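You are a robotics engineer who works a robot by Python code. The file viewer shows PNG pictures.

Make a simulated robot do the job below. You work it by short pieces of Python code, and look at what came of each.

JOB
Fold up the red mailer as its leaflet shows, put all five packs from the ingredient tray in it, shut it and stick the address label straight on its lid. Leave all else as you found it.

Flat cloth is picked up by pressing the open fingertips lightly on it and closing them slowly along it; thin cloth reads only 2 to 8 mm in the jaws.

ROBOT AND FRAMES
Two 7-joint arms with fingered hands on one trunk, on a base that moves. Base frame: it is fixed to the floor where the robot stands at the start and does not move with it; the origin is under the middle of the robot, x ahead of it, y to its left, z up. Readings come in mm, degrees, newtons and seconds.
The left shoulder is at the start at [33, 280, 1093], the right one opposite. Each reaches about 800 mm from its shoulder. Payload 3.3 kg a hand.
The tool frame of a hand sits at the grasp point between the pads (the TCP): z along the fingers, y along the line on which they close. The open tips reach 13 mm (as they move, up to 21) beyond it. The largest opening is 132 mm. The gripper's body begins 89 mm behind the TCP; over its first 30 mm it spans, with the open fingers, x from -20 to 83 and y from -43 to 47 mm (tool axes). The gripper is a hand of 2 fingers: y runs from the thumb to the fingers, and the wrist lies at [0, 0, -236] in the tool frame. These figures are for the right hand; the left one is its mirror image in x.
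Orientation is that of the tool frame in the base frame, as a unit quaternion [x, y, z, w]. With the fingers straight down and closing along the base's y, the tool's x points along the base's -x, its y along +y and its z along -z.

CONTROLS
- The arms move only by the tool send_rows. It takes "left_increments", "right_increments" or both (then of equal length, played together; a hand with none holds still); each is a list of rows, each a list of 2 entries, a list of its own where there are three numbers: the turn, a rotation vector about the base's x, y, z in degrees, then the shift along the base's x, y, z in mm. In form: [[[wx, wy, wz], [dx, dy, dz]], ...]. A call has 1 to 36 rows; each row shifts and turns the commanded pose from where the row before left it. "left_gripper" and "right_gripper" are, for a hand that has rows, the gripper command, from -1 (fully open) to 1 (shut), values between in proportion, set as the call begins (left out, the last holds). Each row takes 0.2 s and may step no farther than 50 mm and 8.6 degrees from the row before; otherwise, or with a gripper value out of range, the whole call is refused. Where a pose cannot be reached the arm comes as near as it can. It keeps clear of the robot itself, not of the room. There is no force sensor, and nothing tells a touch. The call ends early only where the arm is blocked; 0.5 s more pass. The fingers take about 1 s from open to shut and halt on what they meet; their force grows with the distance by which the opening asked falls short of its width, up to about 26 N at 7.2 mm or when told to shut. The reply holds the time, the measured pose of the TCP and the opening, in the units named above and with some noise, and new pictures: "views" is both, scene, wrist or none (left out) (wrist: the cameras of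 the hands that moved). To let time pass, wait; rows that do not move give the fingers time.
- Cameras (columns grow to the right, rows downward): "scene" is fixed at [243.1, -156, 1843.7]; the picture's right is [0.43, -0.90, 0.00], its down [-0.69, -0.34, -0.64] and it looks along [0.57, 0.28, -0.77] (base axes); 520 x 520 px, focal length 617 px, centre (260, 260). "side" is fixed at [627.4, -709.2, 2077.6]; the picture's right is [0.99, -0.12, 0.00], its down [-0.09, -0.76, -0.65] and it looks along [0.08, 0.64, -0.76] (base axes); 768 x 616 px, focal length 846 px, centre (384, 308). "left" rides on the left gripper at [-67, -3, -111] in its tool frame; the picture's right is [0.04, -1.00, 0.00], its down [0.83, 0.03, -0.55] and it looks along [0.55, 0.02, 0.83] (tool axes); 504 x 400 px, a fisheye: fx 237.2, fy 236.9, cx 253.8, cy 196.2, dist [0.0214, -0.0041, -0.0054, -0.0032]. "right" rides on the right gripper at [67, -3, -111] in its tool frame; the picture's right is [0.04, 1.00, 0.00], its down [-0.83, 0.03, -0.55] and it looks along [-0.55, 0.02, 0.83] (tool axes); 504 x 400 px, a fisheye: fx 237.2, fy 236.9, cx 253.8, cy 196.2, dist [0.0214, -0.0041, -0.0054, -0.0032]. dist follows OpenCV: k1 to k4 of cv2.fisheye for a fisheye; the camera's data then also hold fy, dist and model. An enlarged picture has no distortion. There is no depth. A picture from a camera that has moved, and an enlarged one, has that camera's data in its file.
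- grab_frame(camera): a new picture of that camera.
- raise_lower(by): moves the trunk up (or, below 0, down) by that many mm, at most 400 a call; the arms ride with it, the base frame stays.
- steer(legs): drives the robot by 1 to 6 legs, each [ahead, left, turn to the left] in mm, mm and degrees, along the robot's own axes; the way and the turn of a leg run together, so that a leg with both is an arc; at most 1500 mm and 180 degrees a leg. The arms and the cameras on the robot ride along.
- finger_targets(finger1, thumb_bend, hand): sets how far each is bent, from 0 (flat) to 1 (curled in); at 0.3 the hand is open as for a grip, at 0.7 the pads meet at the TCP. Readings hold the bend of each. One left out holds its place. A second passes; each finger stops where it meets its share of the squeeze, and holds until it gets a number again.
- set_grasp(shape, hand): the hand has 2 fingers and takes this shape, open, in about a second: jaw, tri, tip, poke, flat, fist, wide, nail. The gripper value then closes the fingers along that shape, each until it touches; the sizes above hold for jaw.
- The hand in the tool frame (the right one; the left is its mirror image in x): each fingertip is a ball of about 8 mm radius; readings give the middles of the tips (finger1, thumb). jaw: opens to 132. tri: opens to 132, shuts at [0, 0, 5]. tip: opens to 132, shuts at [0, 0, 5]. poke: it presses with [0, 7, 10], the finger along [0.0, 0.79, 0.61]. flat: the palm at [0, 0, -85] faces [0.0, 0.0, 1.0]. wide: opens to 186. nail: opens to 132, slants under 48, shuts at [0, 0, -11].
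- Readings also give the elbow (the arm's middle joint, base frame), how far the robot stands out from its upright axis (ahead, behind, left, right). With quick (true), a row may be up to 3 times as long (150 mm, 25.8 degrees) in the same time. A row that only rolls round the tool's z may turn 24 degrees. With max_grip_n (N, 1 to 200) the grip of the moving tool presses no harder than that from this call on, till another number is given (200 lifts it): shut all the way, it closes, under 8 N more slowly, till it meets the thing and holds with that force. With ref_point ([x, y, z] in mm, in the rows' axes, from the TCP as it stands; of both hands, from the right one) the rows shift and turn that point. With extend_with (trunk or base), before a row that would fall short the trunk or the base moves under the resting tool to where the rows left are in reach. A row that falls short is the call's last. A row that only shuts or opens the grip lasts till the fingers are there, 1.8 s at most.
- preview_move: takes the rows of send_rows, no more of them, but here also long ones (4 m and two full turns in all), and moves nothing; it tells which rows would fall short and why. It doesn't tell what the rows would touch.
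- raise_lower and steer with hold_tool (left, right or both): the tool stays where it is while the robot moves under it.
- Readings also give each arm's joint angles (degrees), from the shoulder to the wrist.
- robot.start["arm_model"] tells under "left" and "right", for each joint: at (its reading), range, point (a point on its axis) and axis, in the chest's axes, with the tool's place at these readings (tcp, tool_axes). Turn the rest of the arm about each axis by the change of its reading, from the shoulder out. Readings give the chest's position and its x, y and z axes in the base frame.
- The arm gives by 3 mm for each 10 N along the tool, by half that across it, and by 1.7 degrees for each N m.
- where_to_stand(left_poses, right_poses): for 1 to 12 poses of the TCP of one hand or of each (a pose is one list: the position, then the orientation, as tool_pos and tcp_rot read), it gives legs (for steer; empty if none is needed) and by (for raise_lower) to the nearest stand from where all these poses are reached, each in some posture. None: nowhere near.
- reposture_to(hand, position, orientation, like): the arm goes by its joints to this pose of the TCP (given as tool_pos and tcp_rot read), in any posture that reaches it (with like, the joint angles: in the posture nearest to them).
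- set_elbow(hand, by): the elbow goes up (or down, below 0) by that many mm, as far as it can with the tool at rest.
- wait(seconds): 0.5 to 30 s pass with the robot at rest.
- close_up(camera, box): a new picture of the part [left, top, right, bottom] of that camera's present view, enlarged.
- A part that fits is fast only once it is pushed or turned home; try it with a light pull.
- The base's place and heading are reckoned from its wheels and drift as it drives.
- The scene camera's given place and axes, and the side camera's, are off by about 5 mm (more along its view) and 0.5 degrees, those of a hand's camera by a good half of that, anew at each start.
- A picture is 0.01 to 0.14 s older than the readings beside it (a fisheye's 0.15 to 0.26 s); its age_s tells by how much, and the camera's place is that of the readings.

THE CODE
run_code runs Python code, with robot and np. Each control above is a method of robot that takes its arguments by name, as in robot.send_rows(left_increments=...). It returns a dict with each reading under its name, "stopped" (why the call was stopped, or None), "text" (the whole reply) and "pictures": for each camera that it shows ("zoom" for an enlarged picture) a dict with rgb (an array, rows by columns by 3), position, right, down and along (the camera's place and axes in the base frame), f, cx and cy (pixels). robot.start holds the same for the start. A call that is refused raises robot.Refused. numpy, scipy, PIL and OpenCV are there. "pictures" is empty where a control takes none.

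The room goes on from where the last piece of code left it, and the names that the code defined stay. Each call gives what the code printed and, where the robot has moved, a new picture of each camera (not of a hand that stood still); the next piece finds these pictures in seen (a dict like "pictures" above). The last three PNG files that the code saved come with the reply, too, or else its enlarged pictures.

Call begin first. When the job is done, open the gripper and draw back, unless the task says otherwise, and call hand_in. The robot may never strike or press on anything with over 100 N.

Request:
begin()

```text
The code runs in /workdir/runs/start0.
t: 0.0
left_tool_pos: [399.9, 196.3, 1057.9]
left_tcp_rot: [0.0, 1.0, 0.0, -0.001]
left_width: 132.2
left_shape: jaw
left_bend: [0.3, 0.3]
left_fingertips: [[0.3, 74.4, 4.3], [0.1, -75.3, 5.3]]
left_joint angles: [149.5, 10.4, -123.6, 81.2, -83.8, 56.3, -123.2]
left_elbow: [209.5, 310.1, 1324.1]
right_tool_pos: [359.5, -195.6, 1082.8]
right_tcp_rot: [0.0, 1.0, 0.0, 0.0]
right_width: 131.8
right_shape: jaw
right_bend: [0.3, 0.3]
right_fingertips: [[-0.7, 73.2, 5.7], [-0.4, -74.8, 5.6]]
right_joint angles: [156.3, 13.2, -121.2, 89.2, -83.8, 59.8, 61.6]
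right_elbow: [180.2, -323.6, 1340.7]
trunk travel left (down, up): [-375.0, 386.0]
robot x, y, heading: [2.2, 0.7, -0.1]
stands out: [490.0, 280.0, 382.0, 393.0]
chest position: [18.0, 0.9, 1092.2]
chest axes: [[0.9977, 0.0, -0.0671], [0.0, 1.0, 0.0], [0.0671, 0.0, 0.9977]]
at 0 s; pictures: scene, right, left, side
```

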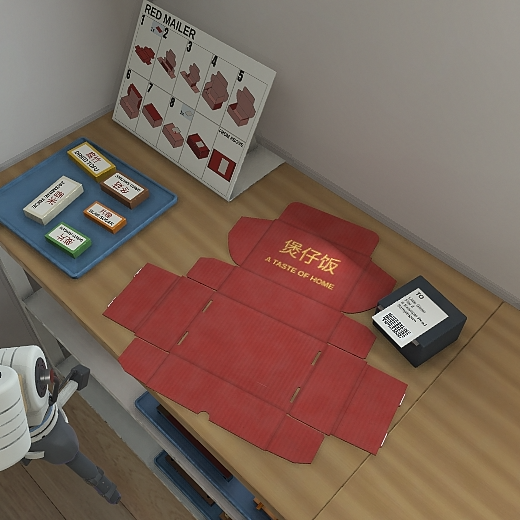

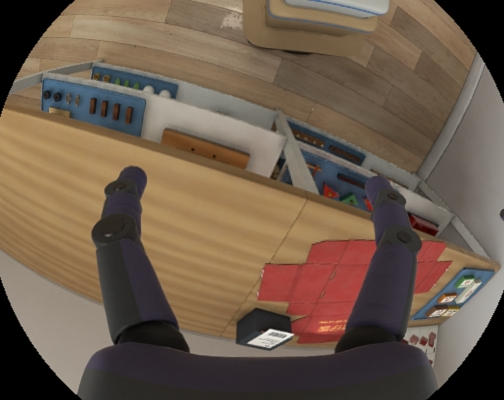

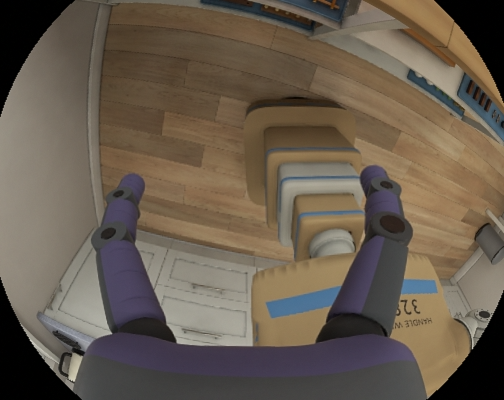

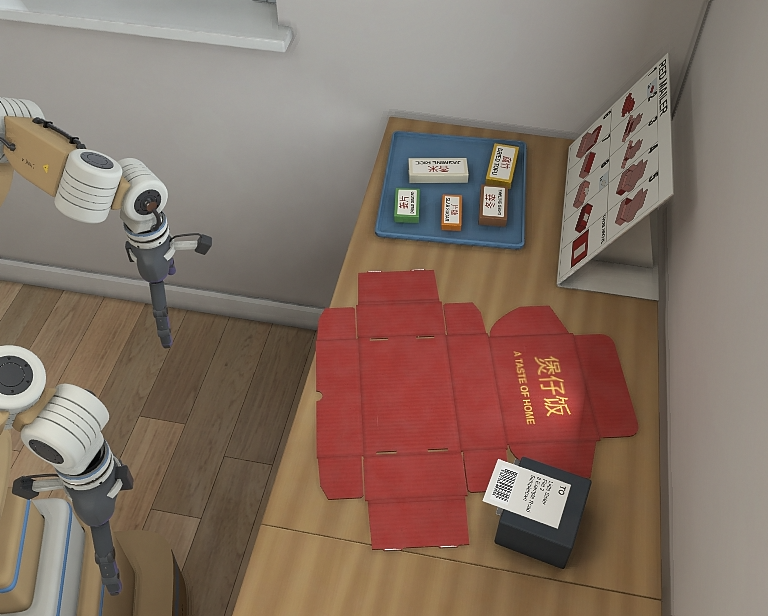

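```python
from PIL import Image
import cv2, json
print(robot.start.keys())
for k,v in robot.start['pictures'].items():
    print(k,{a:b for a,b in v.items() if a!='rgb'})
print(robot.start['arm_model'])
r=robot.close_up(camera='scene',box=[105,0,285,210])
print(r['text'])
Image.fromarray(r['pictures']['zoom']['rgb']).save('a.png')
print(r['pictures']['zoom']['rgb'].shape)
```

```text
dict_keys(['stopped', 'text', 't', 'left_tool_pos', 'left_tcp_rot', 'left_width', 'left_shape', 'left_bend', 'left_fingertips', 'left_joint angles', 'left_elbow', 'right_tool_pos', 'right_tcp_rot', 'right_width', 'right_shape', 'right_bend', 'right_fingertips', 'right_joint angles', 'right_elbow', 'trunk travel left (down, up)', 'robot x, y, heading', 'stands out', 'chest position', 'chest axes', 'pictures', 'arm_model'])
scene {'position': array([ 243.1, -156. , 1843.7]), 'right': array([ 0.4347, -0.9006,  0.    ]), 'down': array([-0.6949, -0.3355, -0.636 ]), 'along': array([ 0.5728,  0.2765, -0.7717]), 'f': 616.9, 'cx': 260.0, 'cy': 260.0, 'age_s': 0.114}
right {'position': array([ 292.9, -196.7, 1193. ]), 'right': array([-3.970e-02,  9.992e-01,  1.000e-04]), 'down': array([0.8334, 0.033 , 0.5518]), 'along': array([ 0.5513,  0.022 , -0.834 ]), 'f': 237.2, 'cx': 253.8, 'cy': 196.2, 'fy': 236.9, 'dist': array([ 0.0214, -0.0041, -0.0054, -0.0032]), 'model': 'fisheye', 'age_s': 0.195}
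left {'position': array([ 465.2,  194. , 1169.9]), 'right': array([-4.000e-02, -9.992e-01,  4.000e-04]), 'down': array([-0.8321,  0.0335,  0.5537]), 'along': array([-0.5532,  0.0219, -0.8328]), 'f': 237.2, 'cx': 253.8, 'cy': 196.2, 'fy': 236.9, 'dist': array([ 0.0214, -0.0041, -0.0054, -0.0032]), 'model': 'fisheye', 'age_s': 0.164}
side {'position': array([ 627.4, -709.2, 2077.6]), 'right': array([ 0.993 , -0.1183,  0.    ]), 'down': array([-0.09  , -0.7551, -0.6495]), 'along': array([ 0.0768,  0.6449, -0.7604]), 'f': 846.2, 'cx': 384.0, 'cy': 308.0, 'age_s': 0.101}
{'left': {'at': [149.51, 10.39, -123.55, 81.18, -83.77, 56.29, -123.2], 'range': [[-66.0, 170.0], [-23.0, 147.0], [-147.0, 147.0], [2.0, 144.0], [-84.0, 84.0], [-115.0, 115.0], [-172.0, 172.0]], 'point': [[16.0, 214.2, 0.8], [16.0, 280.3, 0.7], [59.3, 296.0, 74.9], [176.1, 309.6, 243.9], [310.9, 163.3, 264.9], [362.8, 195.5, 229.2], [366.6, 195.5, 174.3]], 'axis': [[0.0, -1.0, 0.0], [-0.8635, 0.0, 0.5043], [-0.496, -0.1804, -0.8494], [0.6694, 0.5436, -0.5064], [-0.4054, -0.304, -0.8621], [-0.5462, 0.8368, -0.0382], [-0.0696, 0.0001, 0.9976]], 'slides': [False, False, False, False, False, False, False], 'tcp': [379.2, 195.5, -6.6], 'tool_axes': [[-0.9976, 0.0, -0.0696], [0.0, 1.0, -0.0001], [0.0696, -0.0001, -0.9976]]}, 'right': {'at': [156.32, 13.18, -121.21, 89.25, -83.75, 59.82, 61.61], 'range': [[-66.0, 170.0], [-23.0, 147.0], [-147.0, 147.0], [2.0, 144.0], [-84.0, 84.0], [-115.0, 115.0], [-172.0, 172.0]], 'point': [[16.0, -214.1, 0.8], [16.0, -280.2, 0.8], [49.9, -300.1, 78.8], [144.6, -323.0, 260.1], [265.9, -165.4, 282.2], [322.0, -194.5, 250.5], [325.9, -194.6, 195.6]], 'axis': [[0.0, -1.0, 0.0], [0.9172, 0.0, -0.3983], [0.3878, -0.2279, 0.8931], [-0.7375, 0.5045, 0.449], [0.3805, -0.2388, 0.8934], [0.4745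, 0.8797, 0.0331], [0.0701, -0.0003, -0.9975]], 'slides': [False, False, False, False, False, False, False], 'tcp': [338.6, -194.6, 14.7], 'tool_axes': [[-0.9975, 0.0002, -0.0701], [0.0002, 1.0, -0.0003], [0.0701, -0.0003, -0.9975]]}}
2.48 times; it has an f, cx and cy of its own
(520, 520, 3)
at 0 s; pictures: a.png
```

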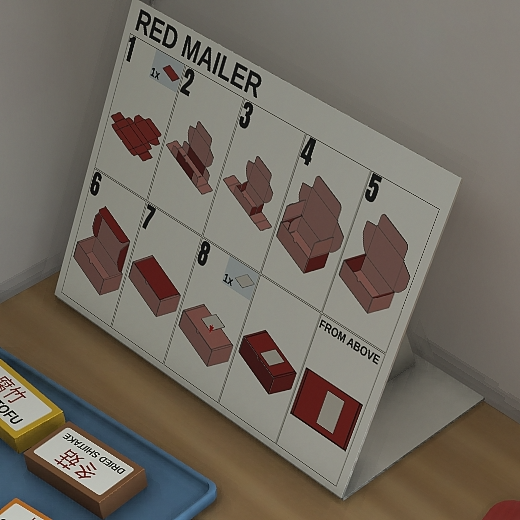

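```python
def zoom(cam,box,name=None,scale=1):
    r=robot.close_up(camera=cam,box=box)
    p=r['pictures']['zoom']
    if name:
        im=Image.fromarray(p['rgb'])
        if scale!=1: im=im.resize((int(im.width*scale),int(im.height*scale)),Image.LANCZOS)
        im.save(name)
    return p
zoom('scene',[125,15,215,105],'a.png',1.8)
zoom('scene',[185,50,275,140],'b.png',1.8)
zoom('scene',[110,70,200,160],'c.png',1.8)
```

```text
at 0 s; pictures: a.png, b.png, c.png
```

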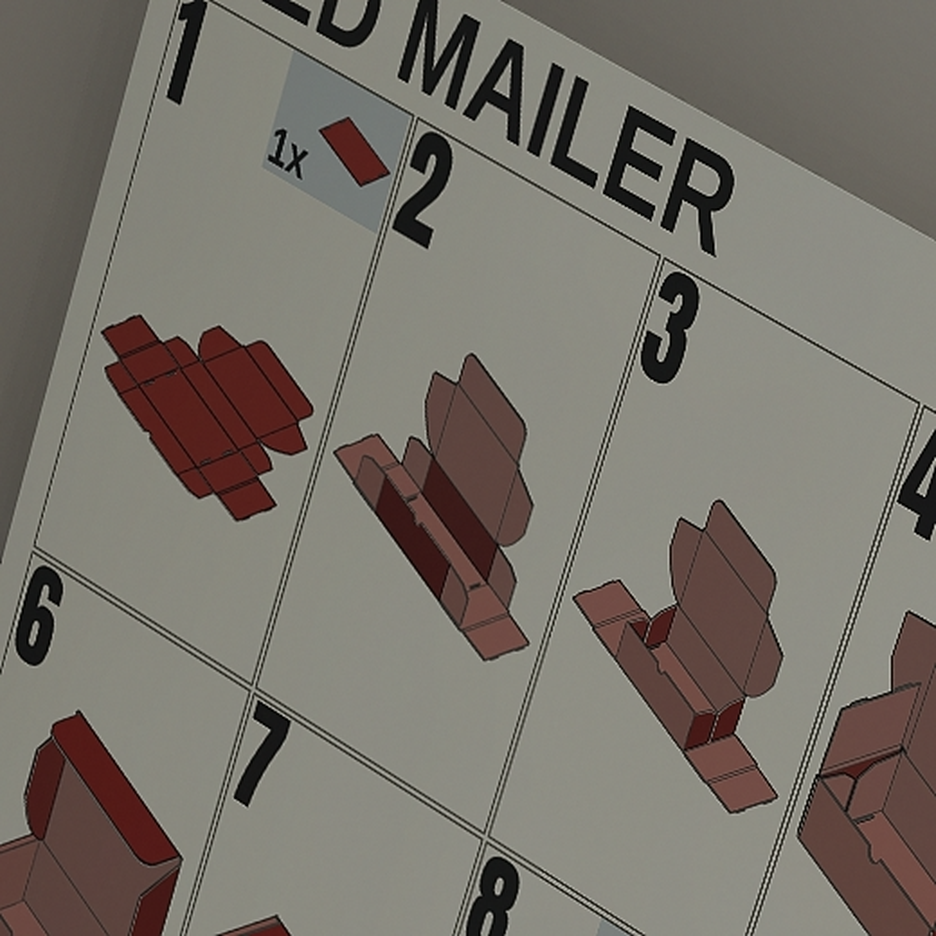

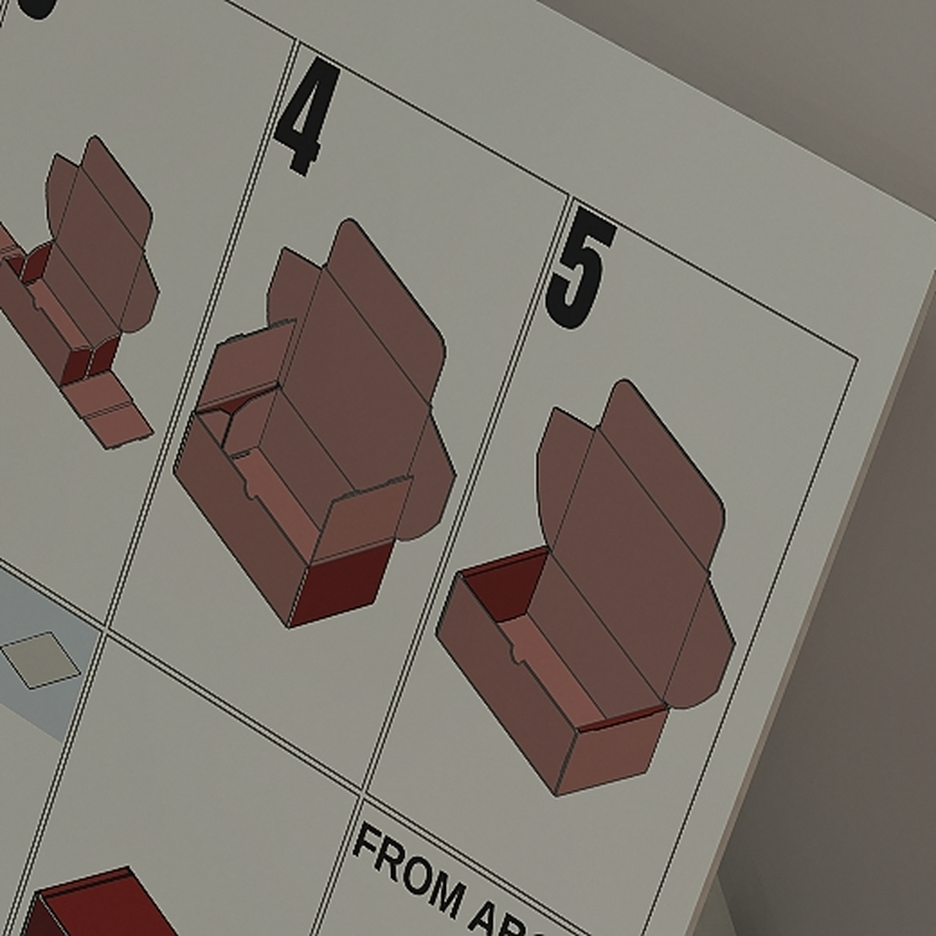

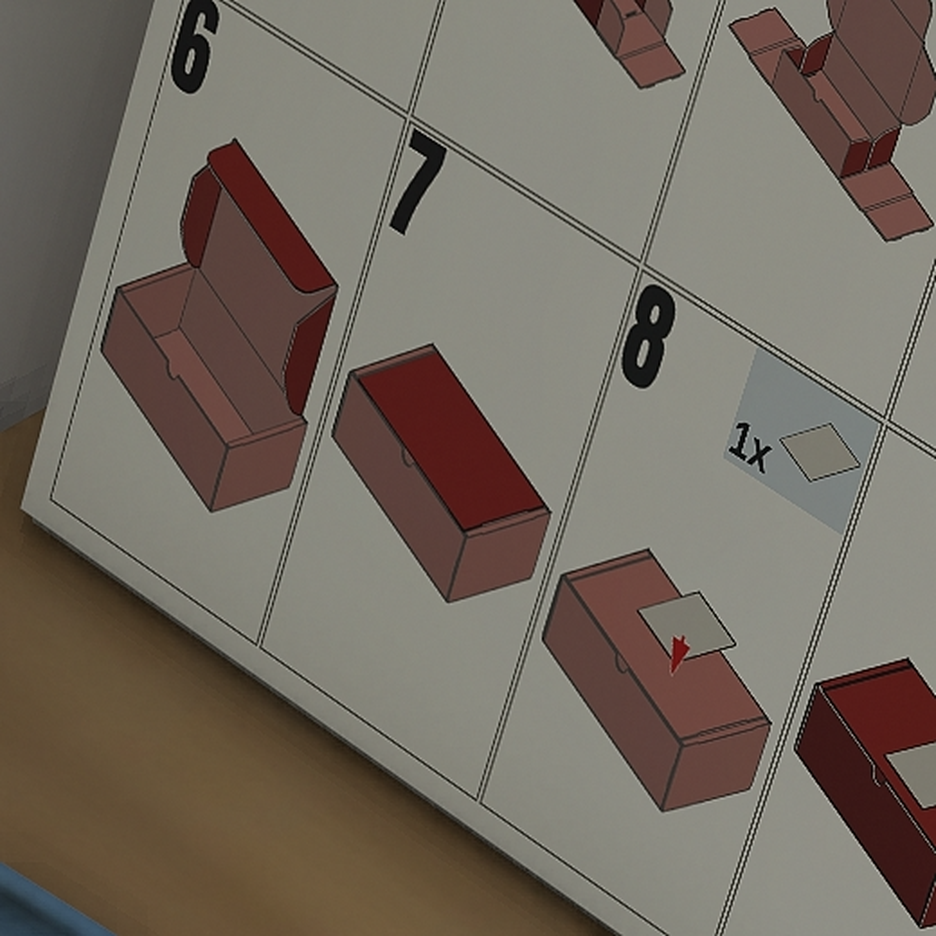

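```python
zoom('scene',[160,110,250,200],'a.png',1.8)
zoom('scene',[95,185,425,515],'b.png',2)
zoom('side',[300,250,660,580],'c.png',1.5)
```

```text
at 0 s; pictures: a.png, b.png, c.png
```

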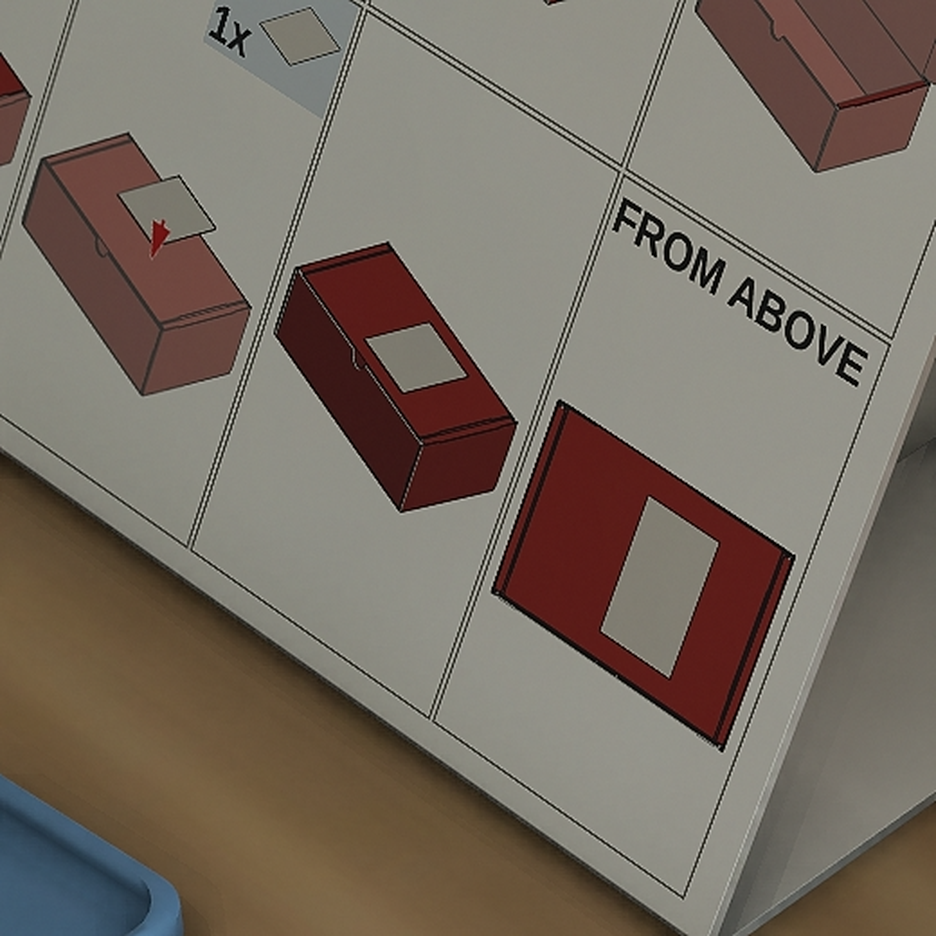

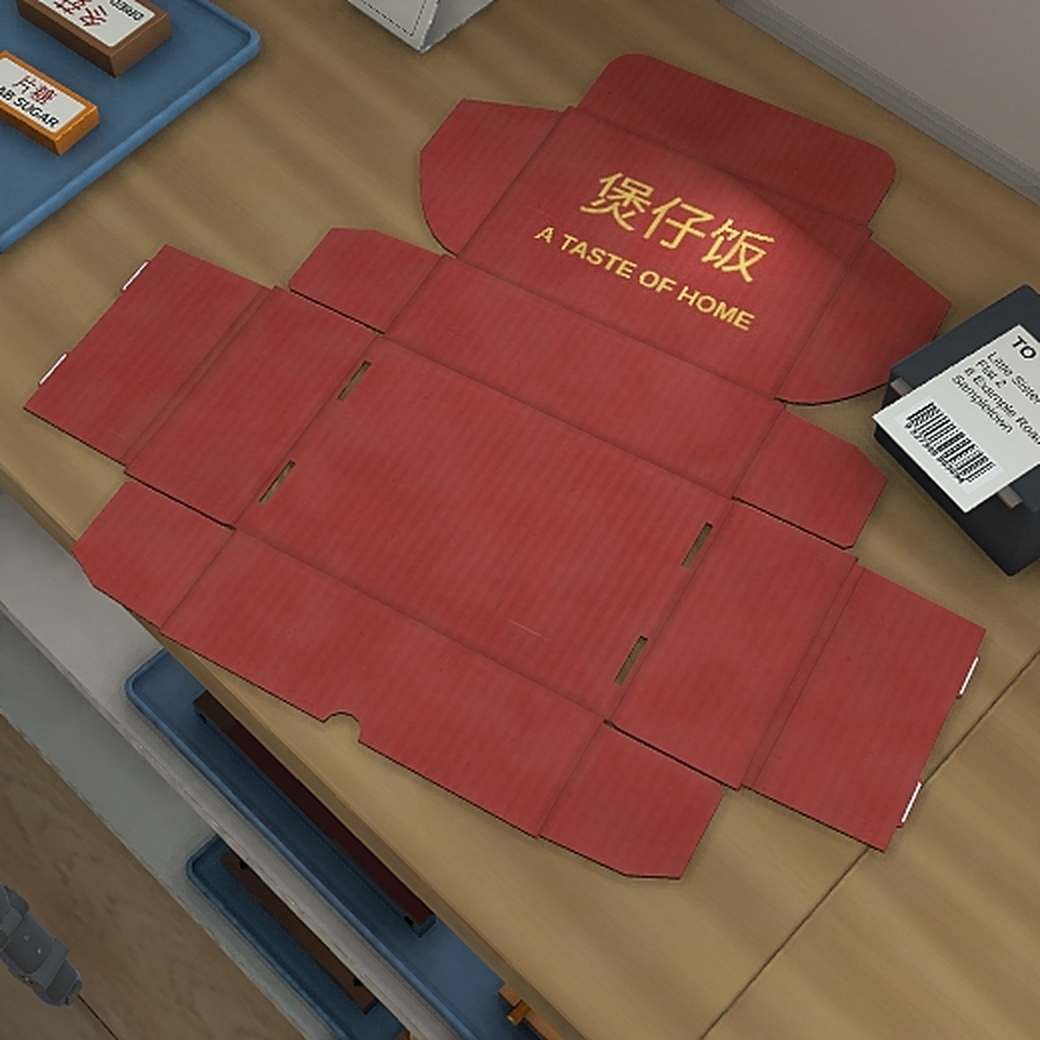

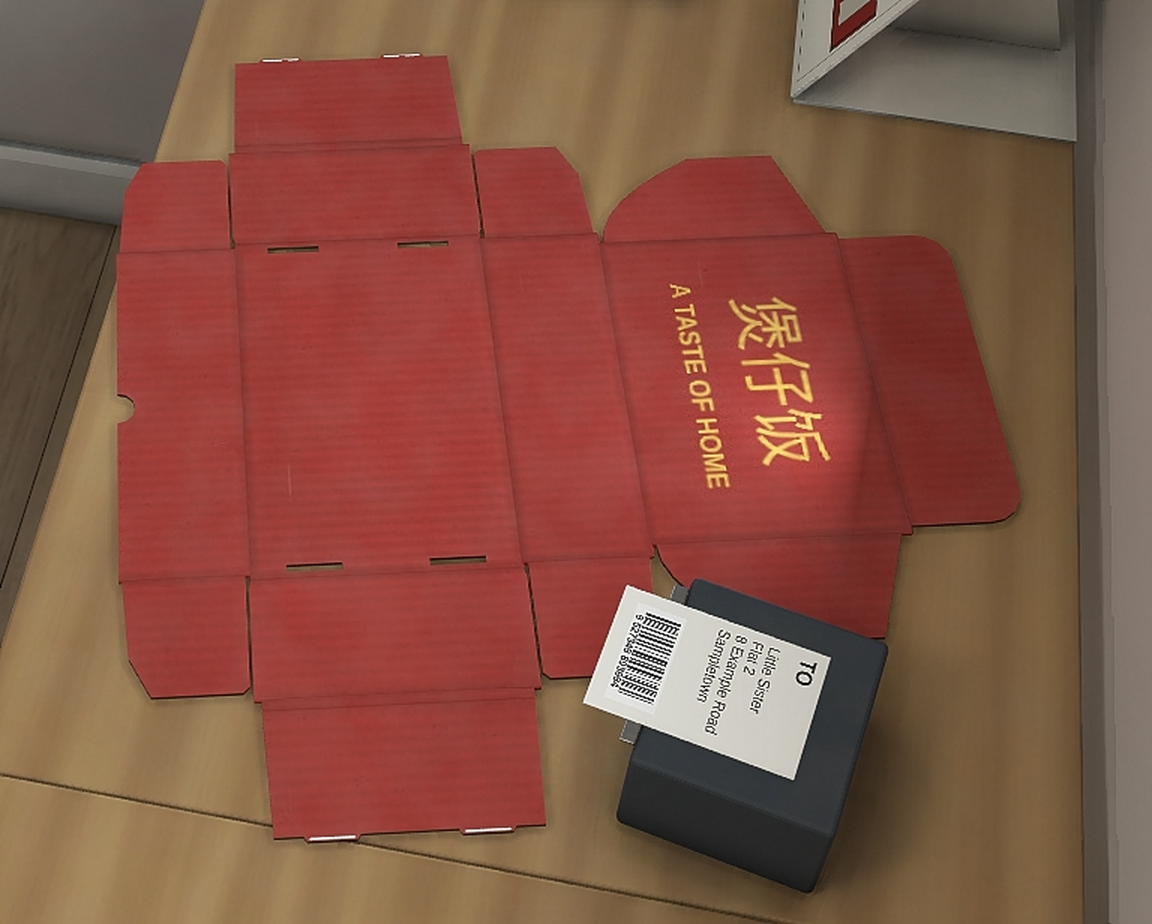

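```python
from scipy.spatial.transform import Rotation as Rot
np.set_printoptions(precision=1,suppress=True,linewidth=150)
def ray(p,u,v):
    x=(u-p['cx'])/p['f']; y=(v-p['cy'])/p.get('fy',p['f'])
    if p.get('model')=='fisheye':
        pt=cv2.fisheye.undistortPoints(np.array([[[x,y]]],float),np.eye(3),np.array(p['dist'],float))[0,0]
        x,y=pt
    d=np.array(p['right'])*x+np.array(p['down'])*y+np.array(p['along'])
    return np.array(p['position'],float),d/np.linalg.norm(d)
def proj(p,X):
    X=np.atleast_2d(np.array(X,float))-p['position']
    c=np.stack([X@p['right'],X@p['down'],X@p['along']],1)
    if p.get('model')=='fisheye':
        r=np.hypot(c[:,0],c[:,1]); th=np.arctan2(r,c[:,2]); k=p['dist']
        td=th*(1+k[0]*th**2+k[1]*th**4+k[2]*th**6+k[3]*th**8)
        return np.stack([p['cx']+p['f']*td*c[:,0]/r,p['cy']+p['fy']*td*c[:,1]/r],1)
    return np.stack([p['cx']+p['f']*c[:,0]/c[:,2],p['cy']+p['f']*c[:,1]/c[:,2]],1)
def tri(*rs):
    A=np.zeros((3,3));b=np.zeros(3)
    for o,d in rs:
        M=np.eye(3)-np.outer(d,d);A+=M;b+=M@o
    X=np.linalg.solve(A,b)
    return X,max(np.linalg.norm(np.cross(X-o,d)) for o,d in rs)
def onz(p,u,v,z):
    o,d=ray(p,u,v);return o+d*(z-o[2])/d[2]
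pb=zoom('scene',[95,185,425,515]); pc=zoom('side',[300,250,660,580])
print(pb['rgb'].shape,pc['rgb'].shape)
pts={'LoutF':((25,408),(236,64)),'LoutB':((165,245),(447,56)),'RoutF':((885,851),(274,838)),'RoutB':((985,630),(545,825)),
'FL':((235,528),(235,248)),'BL':((385,335),(483,237)),'FR':((607,720),(249,577)),'BR':((735,499),(525,565)),
'fwL':((162,629),(118,254)),'fwR':((540,837),(120,582)),'lidL':((570,107),(836,233)),'lidR':((871,227),(912,533)),
'bwL':((447,256),(597,235)),'bwR':((783,403),(652,556)),'earFR':((681,878),(249,694))}
for k,(a,b) in pts.items():
    X,e=tri(ray(pb,a[0]/2,a[1]/2),ray(pc,b[0]/1.5,b[1]/1.5))
    print(k,X,round(e,1))
```

```text
(520, 520, 3) (616, 768, 3)
LoutF [709.6 398.2 881.8] 0.9
LoutB [856.  393.4 876.6] 0.7
RoutF [ 676.7 -156.1  869. ] 2.4
RoutB [ 823.6 -164.7  865.6] 2.1
FL [694.  242.9 877. ] 0.5
BL [854.1 231.9 876.6] 0.7
FR [678.9   2.1 874.4] 1.6
BR [839.8  -7.5 871.1] 1.0
fwL [618.9 243.4 881.9] 1.0
fwR [604.3   6.5 876.2] 1.5
lidL [1084.5  212.4  870.9] 0.8
lidR [1072.5  -10.5  867.8] 1.7
bwL [928.6 227.1 873.7] 0.6
bwR [915.7  -8.8 869.8] 1.8
earFR [660.2 -48.8 802.2] 16.8
at 0 s; pictures: 009_zoom.png, 010_zoom.png
```

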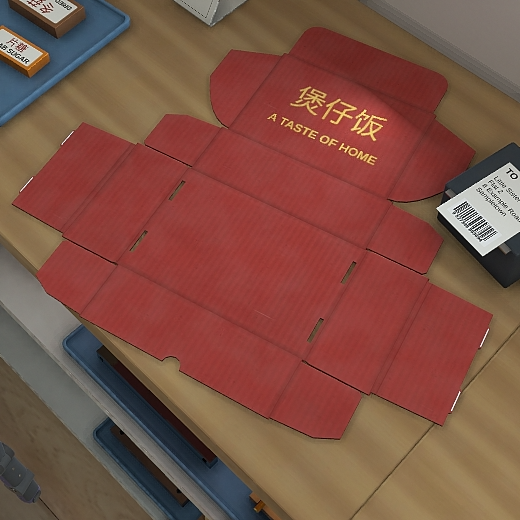

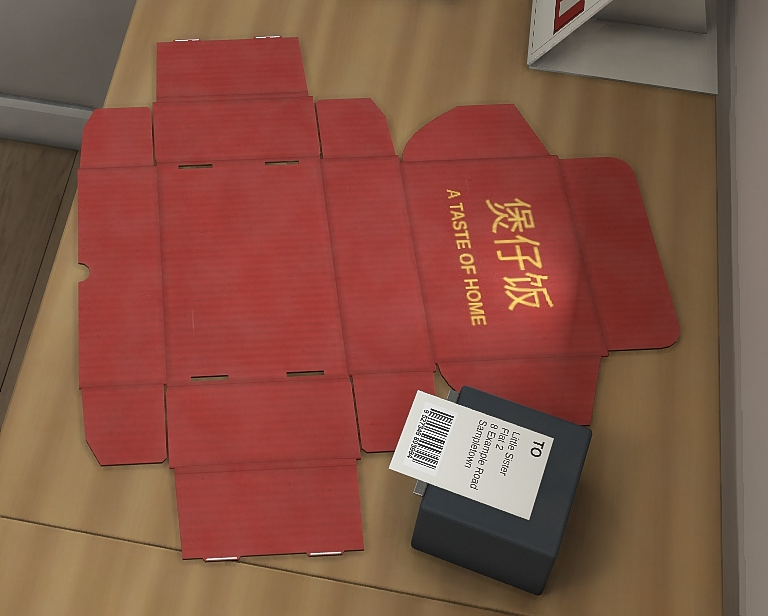

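```python
from PIL import ImageDraw
def ortho(p,z,x0,x1,y0,y1,s=1.0,grid=50,name=None):
    # up = +x, left = +y
    H=int((x1-x0)*s);W=int((y1-y0)*s)
    xs=x1-(np.arange(H)+.5)/s; ys=y1-(np.arange(W)+.5)/s
    X,Y=np.meshgrid(xs,ys,indexing='ij')
    uv=proj(p,np.stack([X.ravel(),Y.ravel(),np.full(X.size,z)],1)).reshape(H,W,2).astype(np.float32)
    im=Image.fromarray(cv2.remap(p['rgb'],uv[...,0]-.5,uv[...,1]-.5,cv2.INTER_CUBIC))
    if grid:
        d=ImageDraw.Draw(im,'RGBA')
        for x in np.arange(np.ceil(x0/grid)*grid,x1,grid):
            d.line([(0,(x1-x)*s),(W,(x1-x)*s)],fill=(255,255,255,70));d.text((2,(x1-x)*s),str(int(x)),fill=(255,255,0,255))
        for y in np.arange(np.ceil(y0/grid)*grid,y1,grid):
            d.line([((y1-y)*s,0),((y1-y)*s,H)],fill=(255,255,255,70));d.text(((y1-y)*s,2),str(int(y)),fill=(255,255,0,255))
    if name: im.save(name)
    return im
P=robot.start['pictures']
ortho(P['scene'],873,400,1300,-450,900,0.9,name='a.png')
ortho(P['side'],873,400,1300,-450,900,0.9,name='b.png')
```

```text
at 0 s; pictures: a.png, b.png
```

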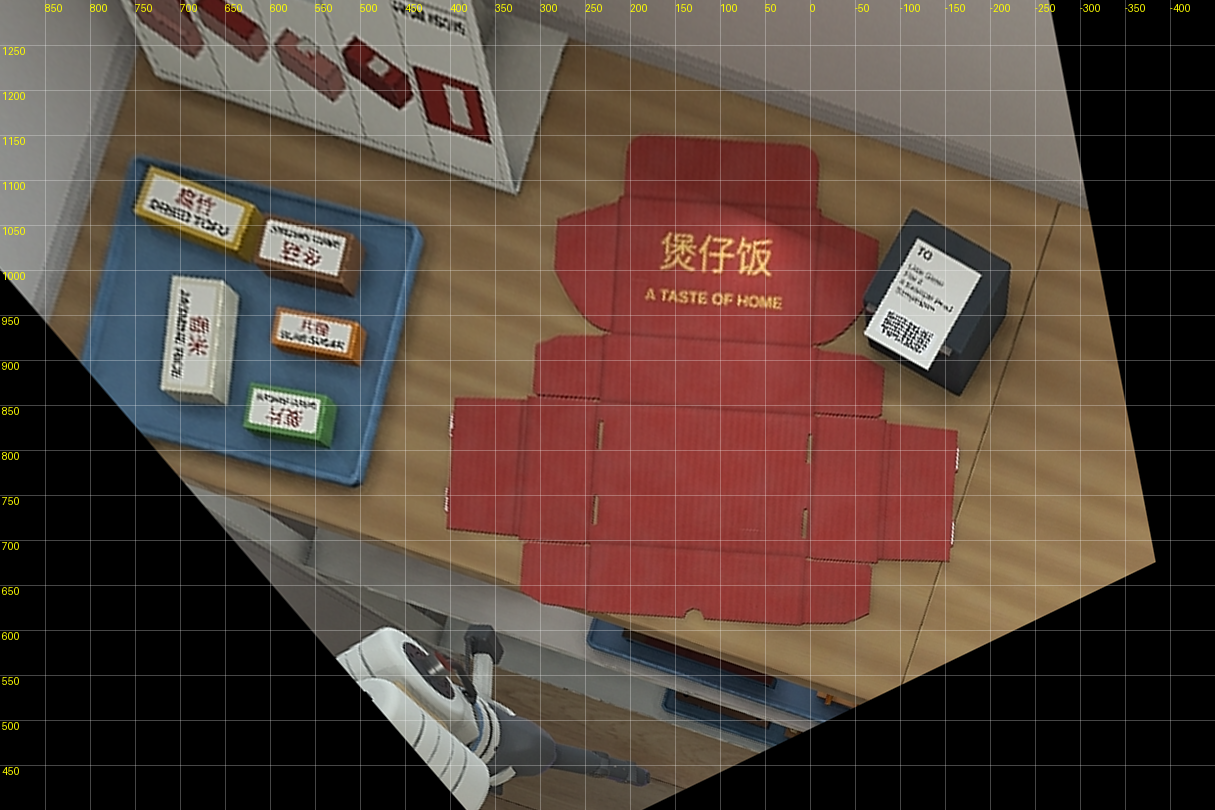

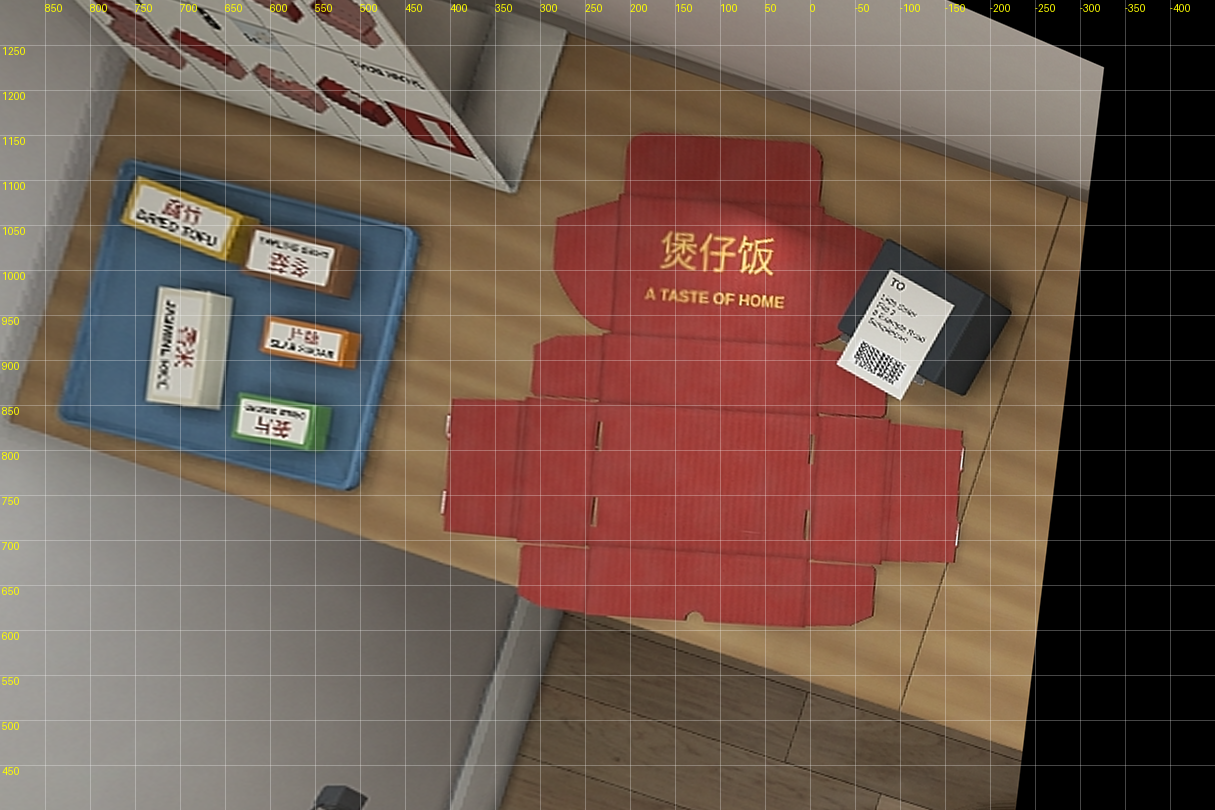

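```python
P=robot.start['pictures']
zoom('left',[200,60,440,300],'a.png',2)
zoom('right',[200,0,440,240],'b.png',2)
zoom('side',[0,90,300,390],'c.png',1.5)
```

```text
at 0 s; pictures: a.png, b.png, c.png
```

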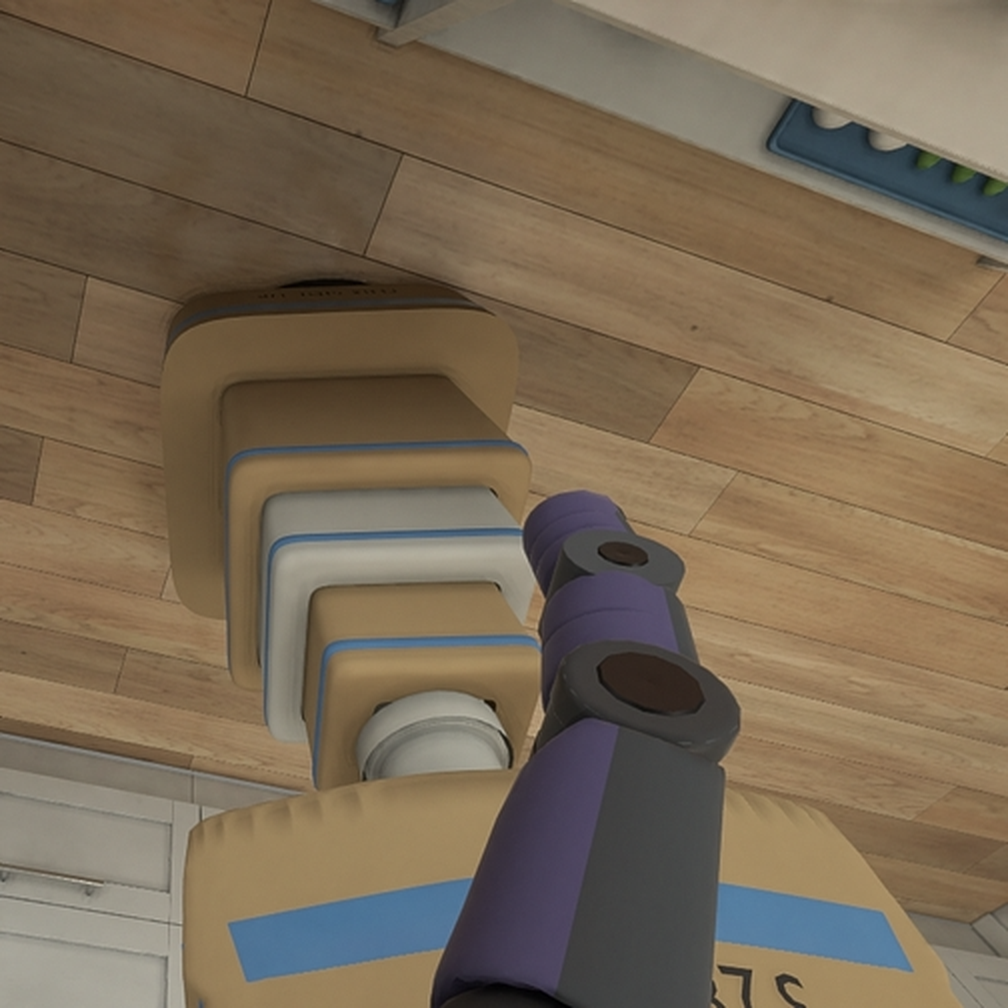

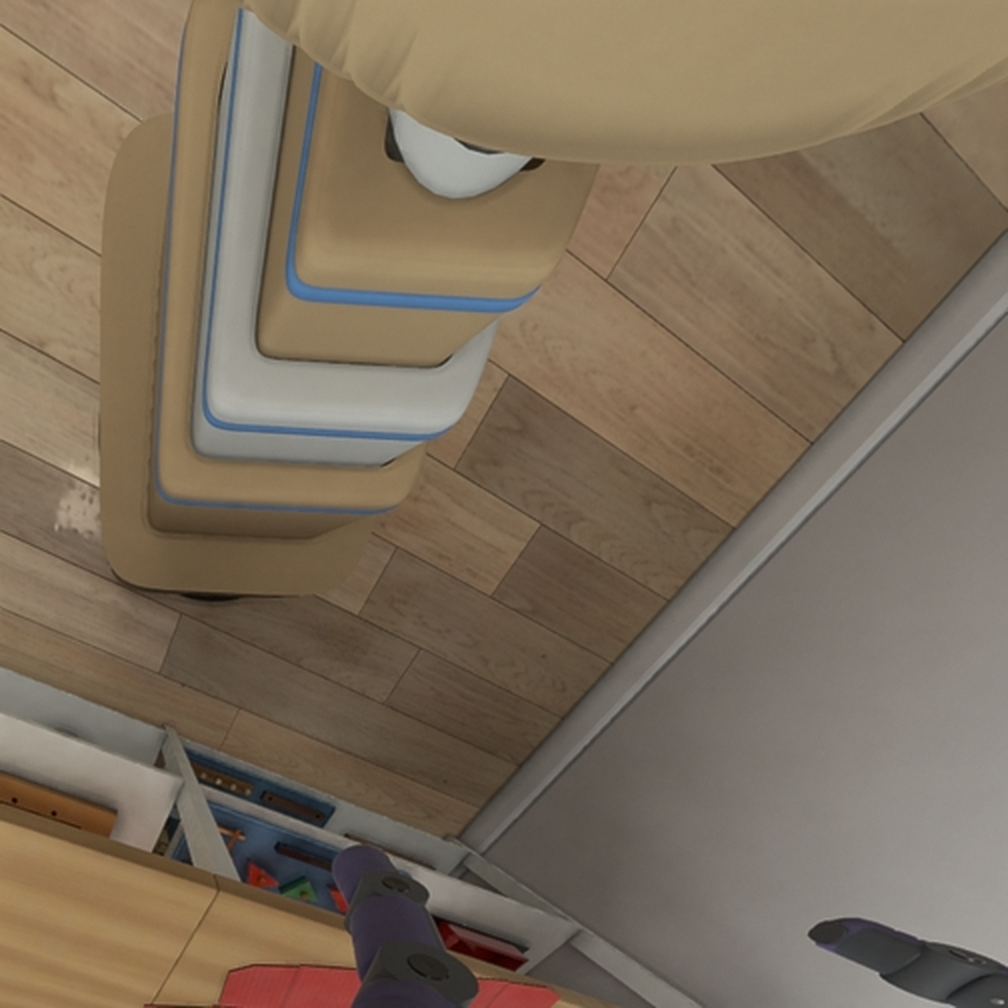

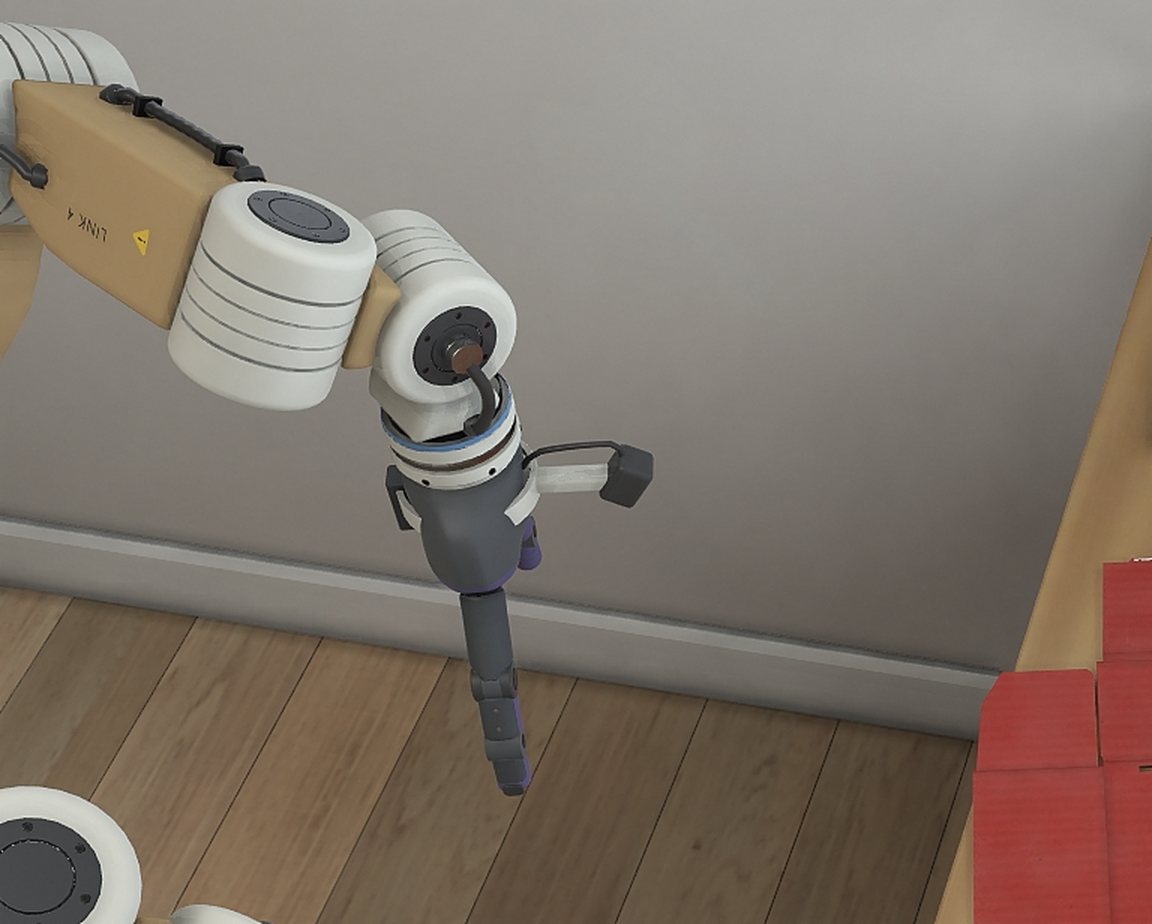

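```python
for z in (0,100,200,300):
    print(z,[onz(P['left'],u,v,z)[:2] for u,v in [(300,97),(247,112),(354,112),(300,107)]],[onz(P['right'],u,v,z)[:2] for u,v in [(300,54),(245,42)]])
# table's lower shelf / legs, wall
print('leg foot',onz(P['left'],312,37,0))
print('wall',onz(P['side'],0,282,0),onz(P['side'],310,328,0))
print(tri(ray(P['left'],300,107),ray(P['right'],300,53)))
q=[0,1,0,0]
for pos in ([766,118,885],[766,300,885],[930,118,885],[1100,118,900]):
    r=robot.where_to_stand(left_poses=[pos+q],right_poses=[[pos[0],pos[1]-150,pos[2]]+q]); print(r['text'])
```

```text
0 [array([261.9, -24.4]), array([190.2, 238.3]), array([ 193.1, -316.9]), array([210.6, -25.6])] [array([262.2,  22. ]), array([ 220.8, -240.4])]
100 [array([279.3,  -5.7]), array([213.7, 234.6]), array([ 216.4, -273.2]), array([232.4,  -6.8])] [array([264.8,   3.6]), array([ 226.9, -236.8])]
200 [array([296.7,  13. ]), array([237.2, 230.8]), array([ 239.6, -229.6]), array([254.1,  11.9])] [array([267.3, -14.7]), array([ 232.9, -233.1])]
300 [array([314.1,  31.6]), array([260.7, 227. ]), array([ 262.9, -185.9]), array([275.9,  30.7])] [array([269.9, -33. ]), array([ 238.9, -229.4])]
leg foot [561.9 -79.6   0. ]
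wall [-413.7 1316.     0. ] [594.8 997.9   0. ]
(array([252.8,  -1.5, 151.6]), np.float64(10.063676839239632))
legs: None
by: None
legs: [[375.0, 375.0, 0.0], [0.0, 0.0, -15.0]]
by: 0.0
legs: None
by: None
legs: None
by: None
at 0 s; pictures: scene, side
```

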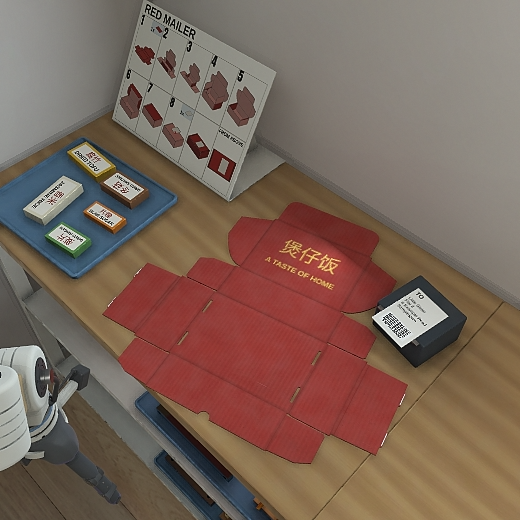

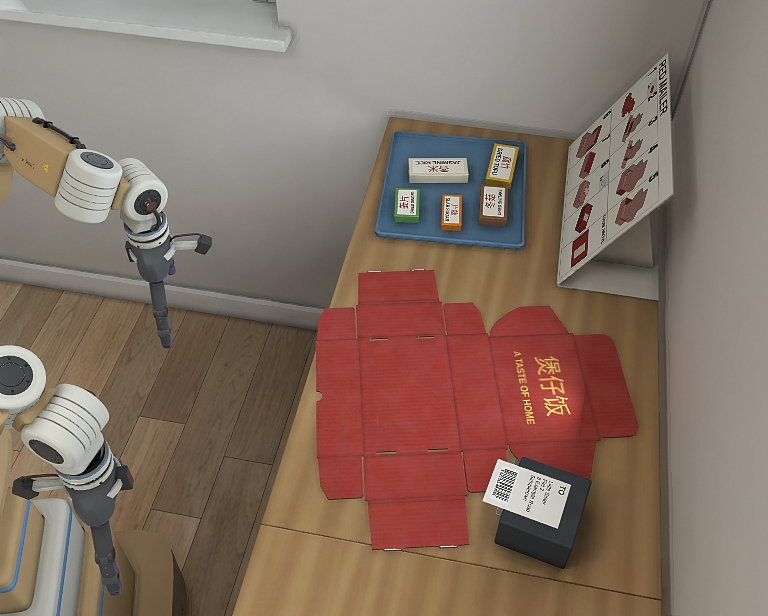

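```python
S={k:v for k,v in robot.start.items()}
def upd(r):
    for k,v in r.items():
        if k not in('pictures','text'): S[k]=v
    return r
AM=robot.start['arm_model']
def fk_chest(h,q,full=False):
    m=AM[h]; R=np.eye(3); t=np.zeros(3); pts=[];axs=[]
    for i in range(7):
        a=np.array(m['axis'][i]);a=a/np.linalg.norm(a); p=np.array(m['point'][i])
        pts.append(R@p+t);axs.append(R@a)
        Ri=Rot.from_rotvec(a*np.radians(q[i]-m['at'][i])).as_matrix()
        t=R@(p-Ri@p)+t; R=R@Ri
    pos=R@np.array(m['tcp'])+t; Rt=R@np.array(m['tool_axes']).T
    return (pos,Rt,np.array(pts),np.array(axs)) if full else (pos,Rt)
def chest(): return np.array(S['chest position']),np.array(S['chest axes']).T
r=upd(robot.raise_lower(by=200)); print(r['text'])
c,C=chest()
for h in('left','right'):
    p,R=fk_chest(h,S[h+'_joint angles']);print(C@p+c)
```

```text
t: 2.9
left_tool_pos: [399.8, 195.4, 1259.0]
left_tcp_rot: [0.0, 1.0, 0.0, -0.001]
left_width: 132.2
left_shape: jaw
left_bend: [0.3, 0.3]
left_fingertips: [[0.3, 74.4, 4.3], [0.1, -75.3, 5.3]]
left_joint angles: [146.6, 7.5, -128.6, 77.6, -81.0, 59.4, -125.2]
left_elbow: [199.3, 298.1, 1522.1]
right_tool_pos: [361.3, -195.1, 1282.0]
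right_tcp_rot: [0.001, 1.0, 0.0, -0.001]
right_width: 131.8
right_shape: jaw
right_bend: [0.3, 0.3]
right_fingertips: [[-0.7, 73.2, 5.7], [-0.4, -74.8, 5.6]]
right_joint angles: [152.2, 10.9, -123.6, 85.0, -84.4, 60.7, 57.9]
right_elbow: [173.6, -313.1, 1537.7]
trunk travel left (down, up): [-575.0, 186.0]
robot x, y, heading: [2.2, 0.7, -0.1]
stands out: [491.0, 280.0, 369.0, 383.0]
chest position: [6.8, -0.3, 1291.4]
chest axes: [[0.9999, 0.0, -0.0111], [0.0, 1.0, 0.0001], [0.0111, -0.0001, 0.9999]]
[ 396.   195.2 1260.6]
[ 357.2 -194.4 1284.9]
at 3 s; pictures: scene, right, left, side
```

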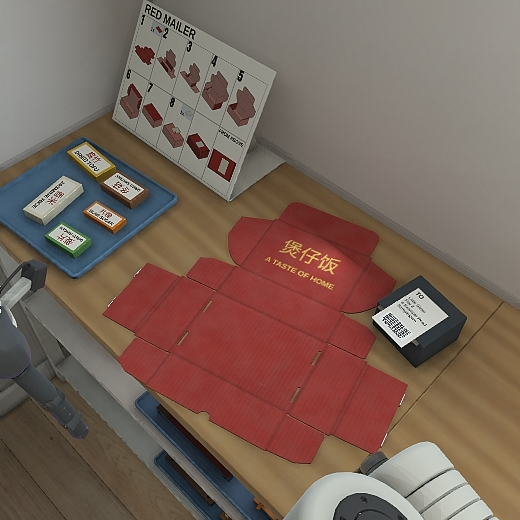

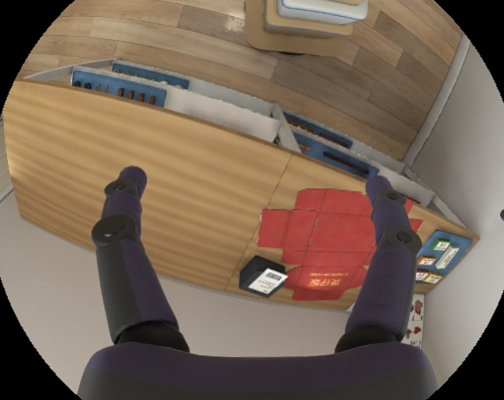

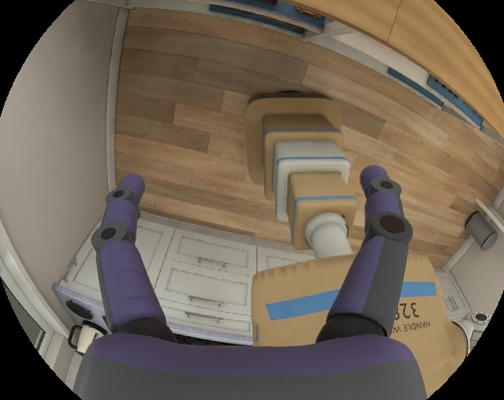

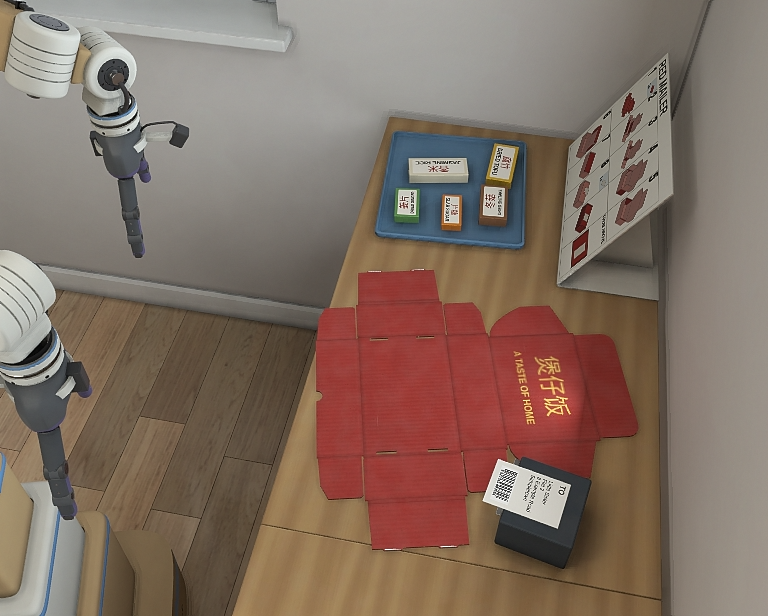

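```python
import time
def rotvec_mat(a,th):
    K=np.array([[0,-a[2],a[1]],[a[2],0,-a[0]],[-a[1],a[0],0]])
    return np.eye(3)+np.sin(th)*K+(1-np.cos(th))*K@K
_M={h:dict(ax=np.array(AM[h]['axis'])/np.linalg.norm(AM[h]['axis'],axis=1)[:,None],pt=np.array(AM[h]['point']),at=np.array(AM[h]['at']),tcp=np.array(AM[h]['tcp']),T=Rot.from_matrix(np.array(AM[h]['tool_axes']).T).as_matrix(),rg=np.array(AM[h]['range'])) for h in AM}
def fkf(h,q):
    m=_M[h]; R=np.eye(3); t=np.zeros(3); pts=np.zeros((7,3));axs=np.zeros((7,3))
    for i in range(7):
        a=m['ax'][i];p=m['pt'][i]
        pts[i]=R@p+t;axs[i]=R@a
        Ri=rotvec_mat(a,np.radians(q[i]-m['at'][i]))
        t=R@(p-Ri@p)+t; R=R@Ri
    return R@m['tcp']+t,R@m['T'],pts,axs
def ik_chest(h,p,R,q0,it=60,marg=3):
    m=_M[h];q=np.array(q0,float);lo=m['rg'][:,0]+marg;hi=m['rg'][:,1]-marg;q=np.clip(q,lo,hi)
    for k in range(it):
        pp,RR,pts,axs=fkf(h,q)
        e=np.r_[p-pp,200*cv2.Rodrigues(R@RR.T)[0].ravel()]
        n=np.linalg.norm(e)
        if n<0.5: return q,n
        J=np.r_[np.cross(axs,pp-pts).T,200*axs.T]
        if n>100: e=e*100/n
        free=np.ones(7,bool)
        for _ in range(3):
            Jf=J*free
            dq=np.degrees(Jf.T@np.linalg.solve(Jf@Jf.T+100*np.eye(6),e))
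            bad=((q<=lo+1e-6)&(dq<0))|((q>=hi-1e-6)&(dq>0))
            if not bad.any():break
            free&=~bad
        q=np.clip(q+dq,lo,hi)
    return q,n
rng=np.random.default_rng(0)
def ik_any(h,p,R,n=8,allsol=False):
    m=_M[h];out=[]
    for i in range(n):
        q,e=ik_chest(h,p,R,rng.uniform(m['rg'][:,0],m['rg'][:,1]),it=40)
        if e<1:
            if not allsol: return q
            out.append(q)
    return out if allsol else None
def frame(z,y):
    z=np.array(z,float);z/=np.linalg.norm(z);y=np.array(y,float);y=y-z*(y@z);y/=np.linalg.norm(y)
    return np.stack([np.cross(y,z),y,z],1)
t0=time.time()
for ch in (1092,1200,1300,1400):
  for tilt in (0,20,45):
    z=[np.sin(np.radians(tilt)),0,-np.cos(np.radians(tilt))]
    out=[]
    for y in (100,0,-150,-300):
        ok=[x for x in range(300,760,50) if ik_any('right',np.array([x,y,885-ch]),frame(z,[0,1,0]),n=4) is not None]
        out.append((y,(min(ok),max(ok)) if ok else None))
    print(ch,tilt,out)
print(time.time()-t0)
```

```text
1092 0 [(100, None), (0, (300, 350)), (-150, (350, 500)), (-300, (300, 550))]
1092 20 [(100, None), (0, (300, 500)), (-150, (400, 600)), (-300, (350, 600))]
1092 45 [(100, None), (0, (450, 650)), (-150, (400, 700)), (-300, (450, 700))]
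1200 0 [(100, None), (0, (350, 350)), (-150, (300, 550)), (-300, (300, 550))]
1200 20 [(100, None), (0, (400, 500)), (-150, (300, 550)), (-300, (350, 650))]
1200 45 [(100, (400, 450)), (0, (400, 600)), (-150, (350, 700)), (-300, (400, 700))]
1300 0 [(100, None), (0, (300, 350)), (-150, (350, 500)), (-300, (300, 550))]
1300 20 [(100, (300, 300)), (0, (300, 500)), (-150, (300, 600)), (-300, (350, 600))]
1300 45 [(100, (300, 400)), (0, (300, 600)), (-150, (300, 650)), (-300, (300, 650))]
1400 0 [(100, None), (0, (300, 350)), (-150, (300, 450)), (-300, (300, 500))]
1400 20 [(100, None), (0, (300, 450)), (-150, (300, 550)), (-300, (300, 550))]
1400 45 [(100, None), (0, (300, 500)), (-150, (300, 600)), (-300, (300, 600))]
17.354612112045288
at 3 s; pictures: none, as the robot has not moved
```

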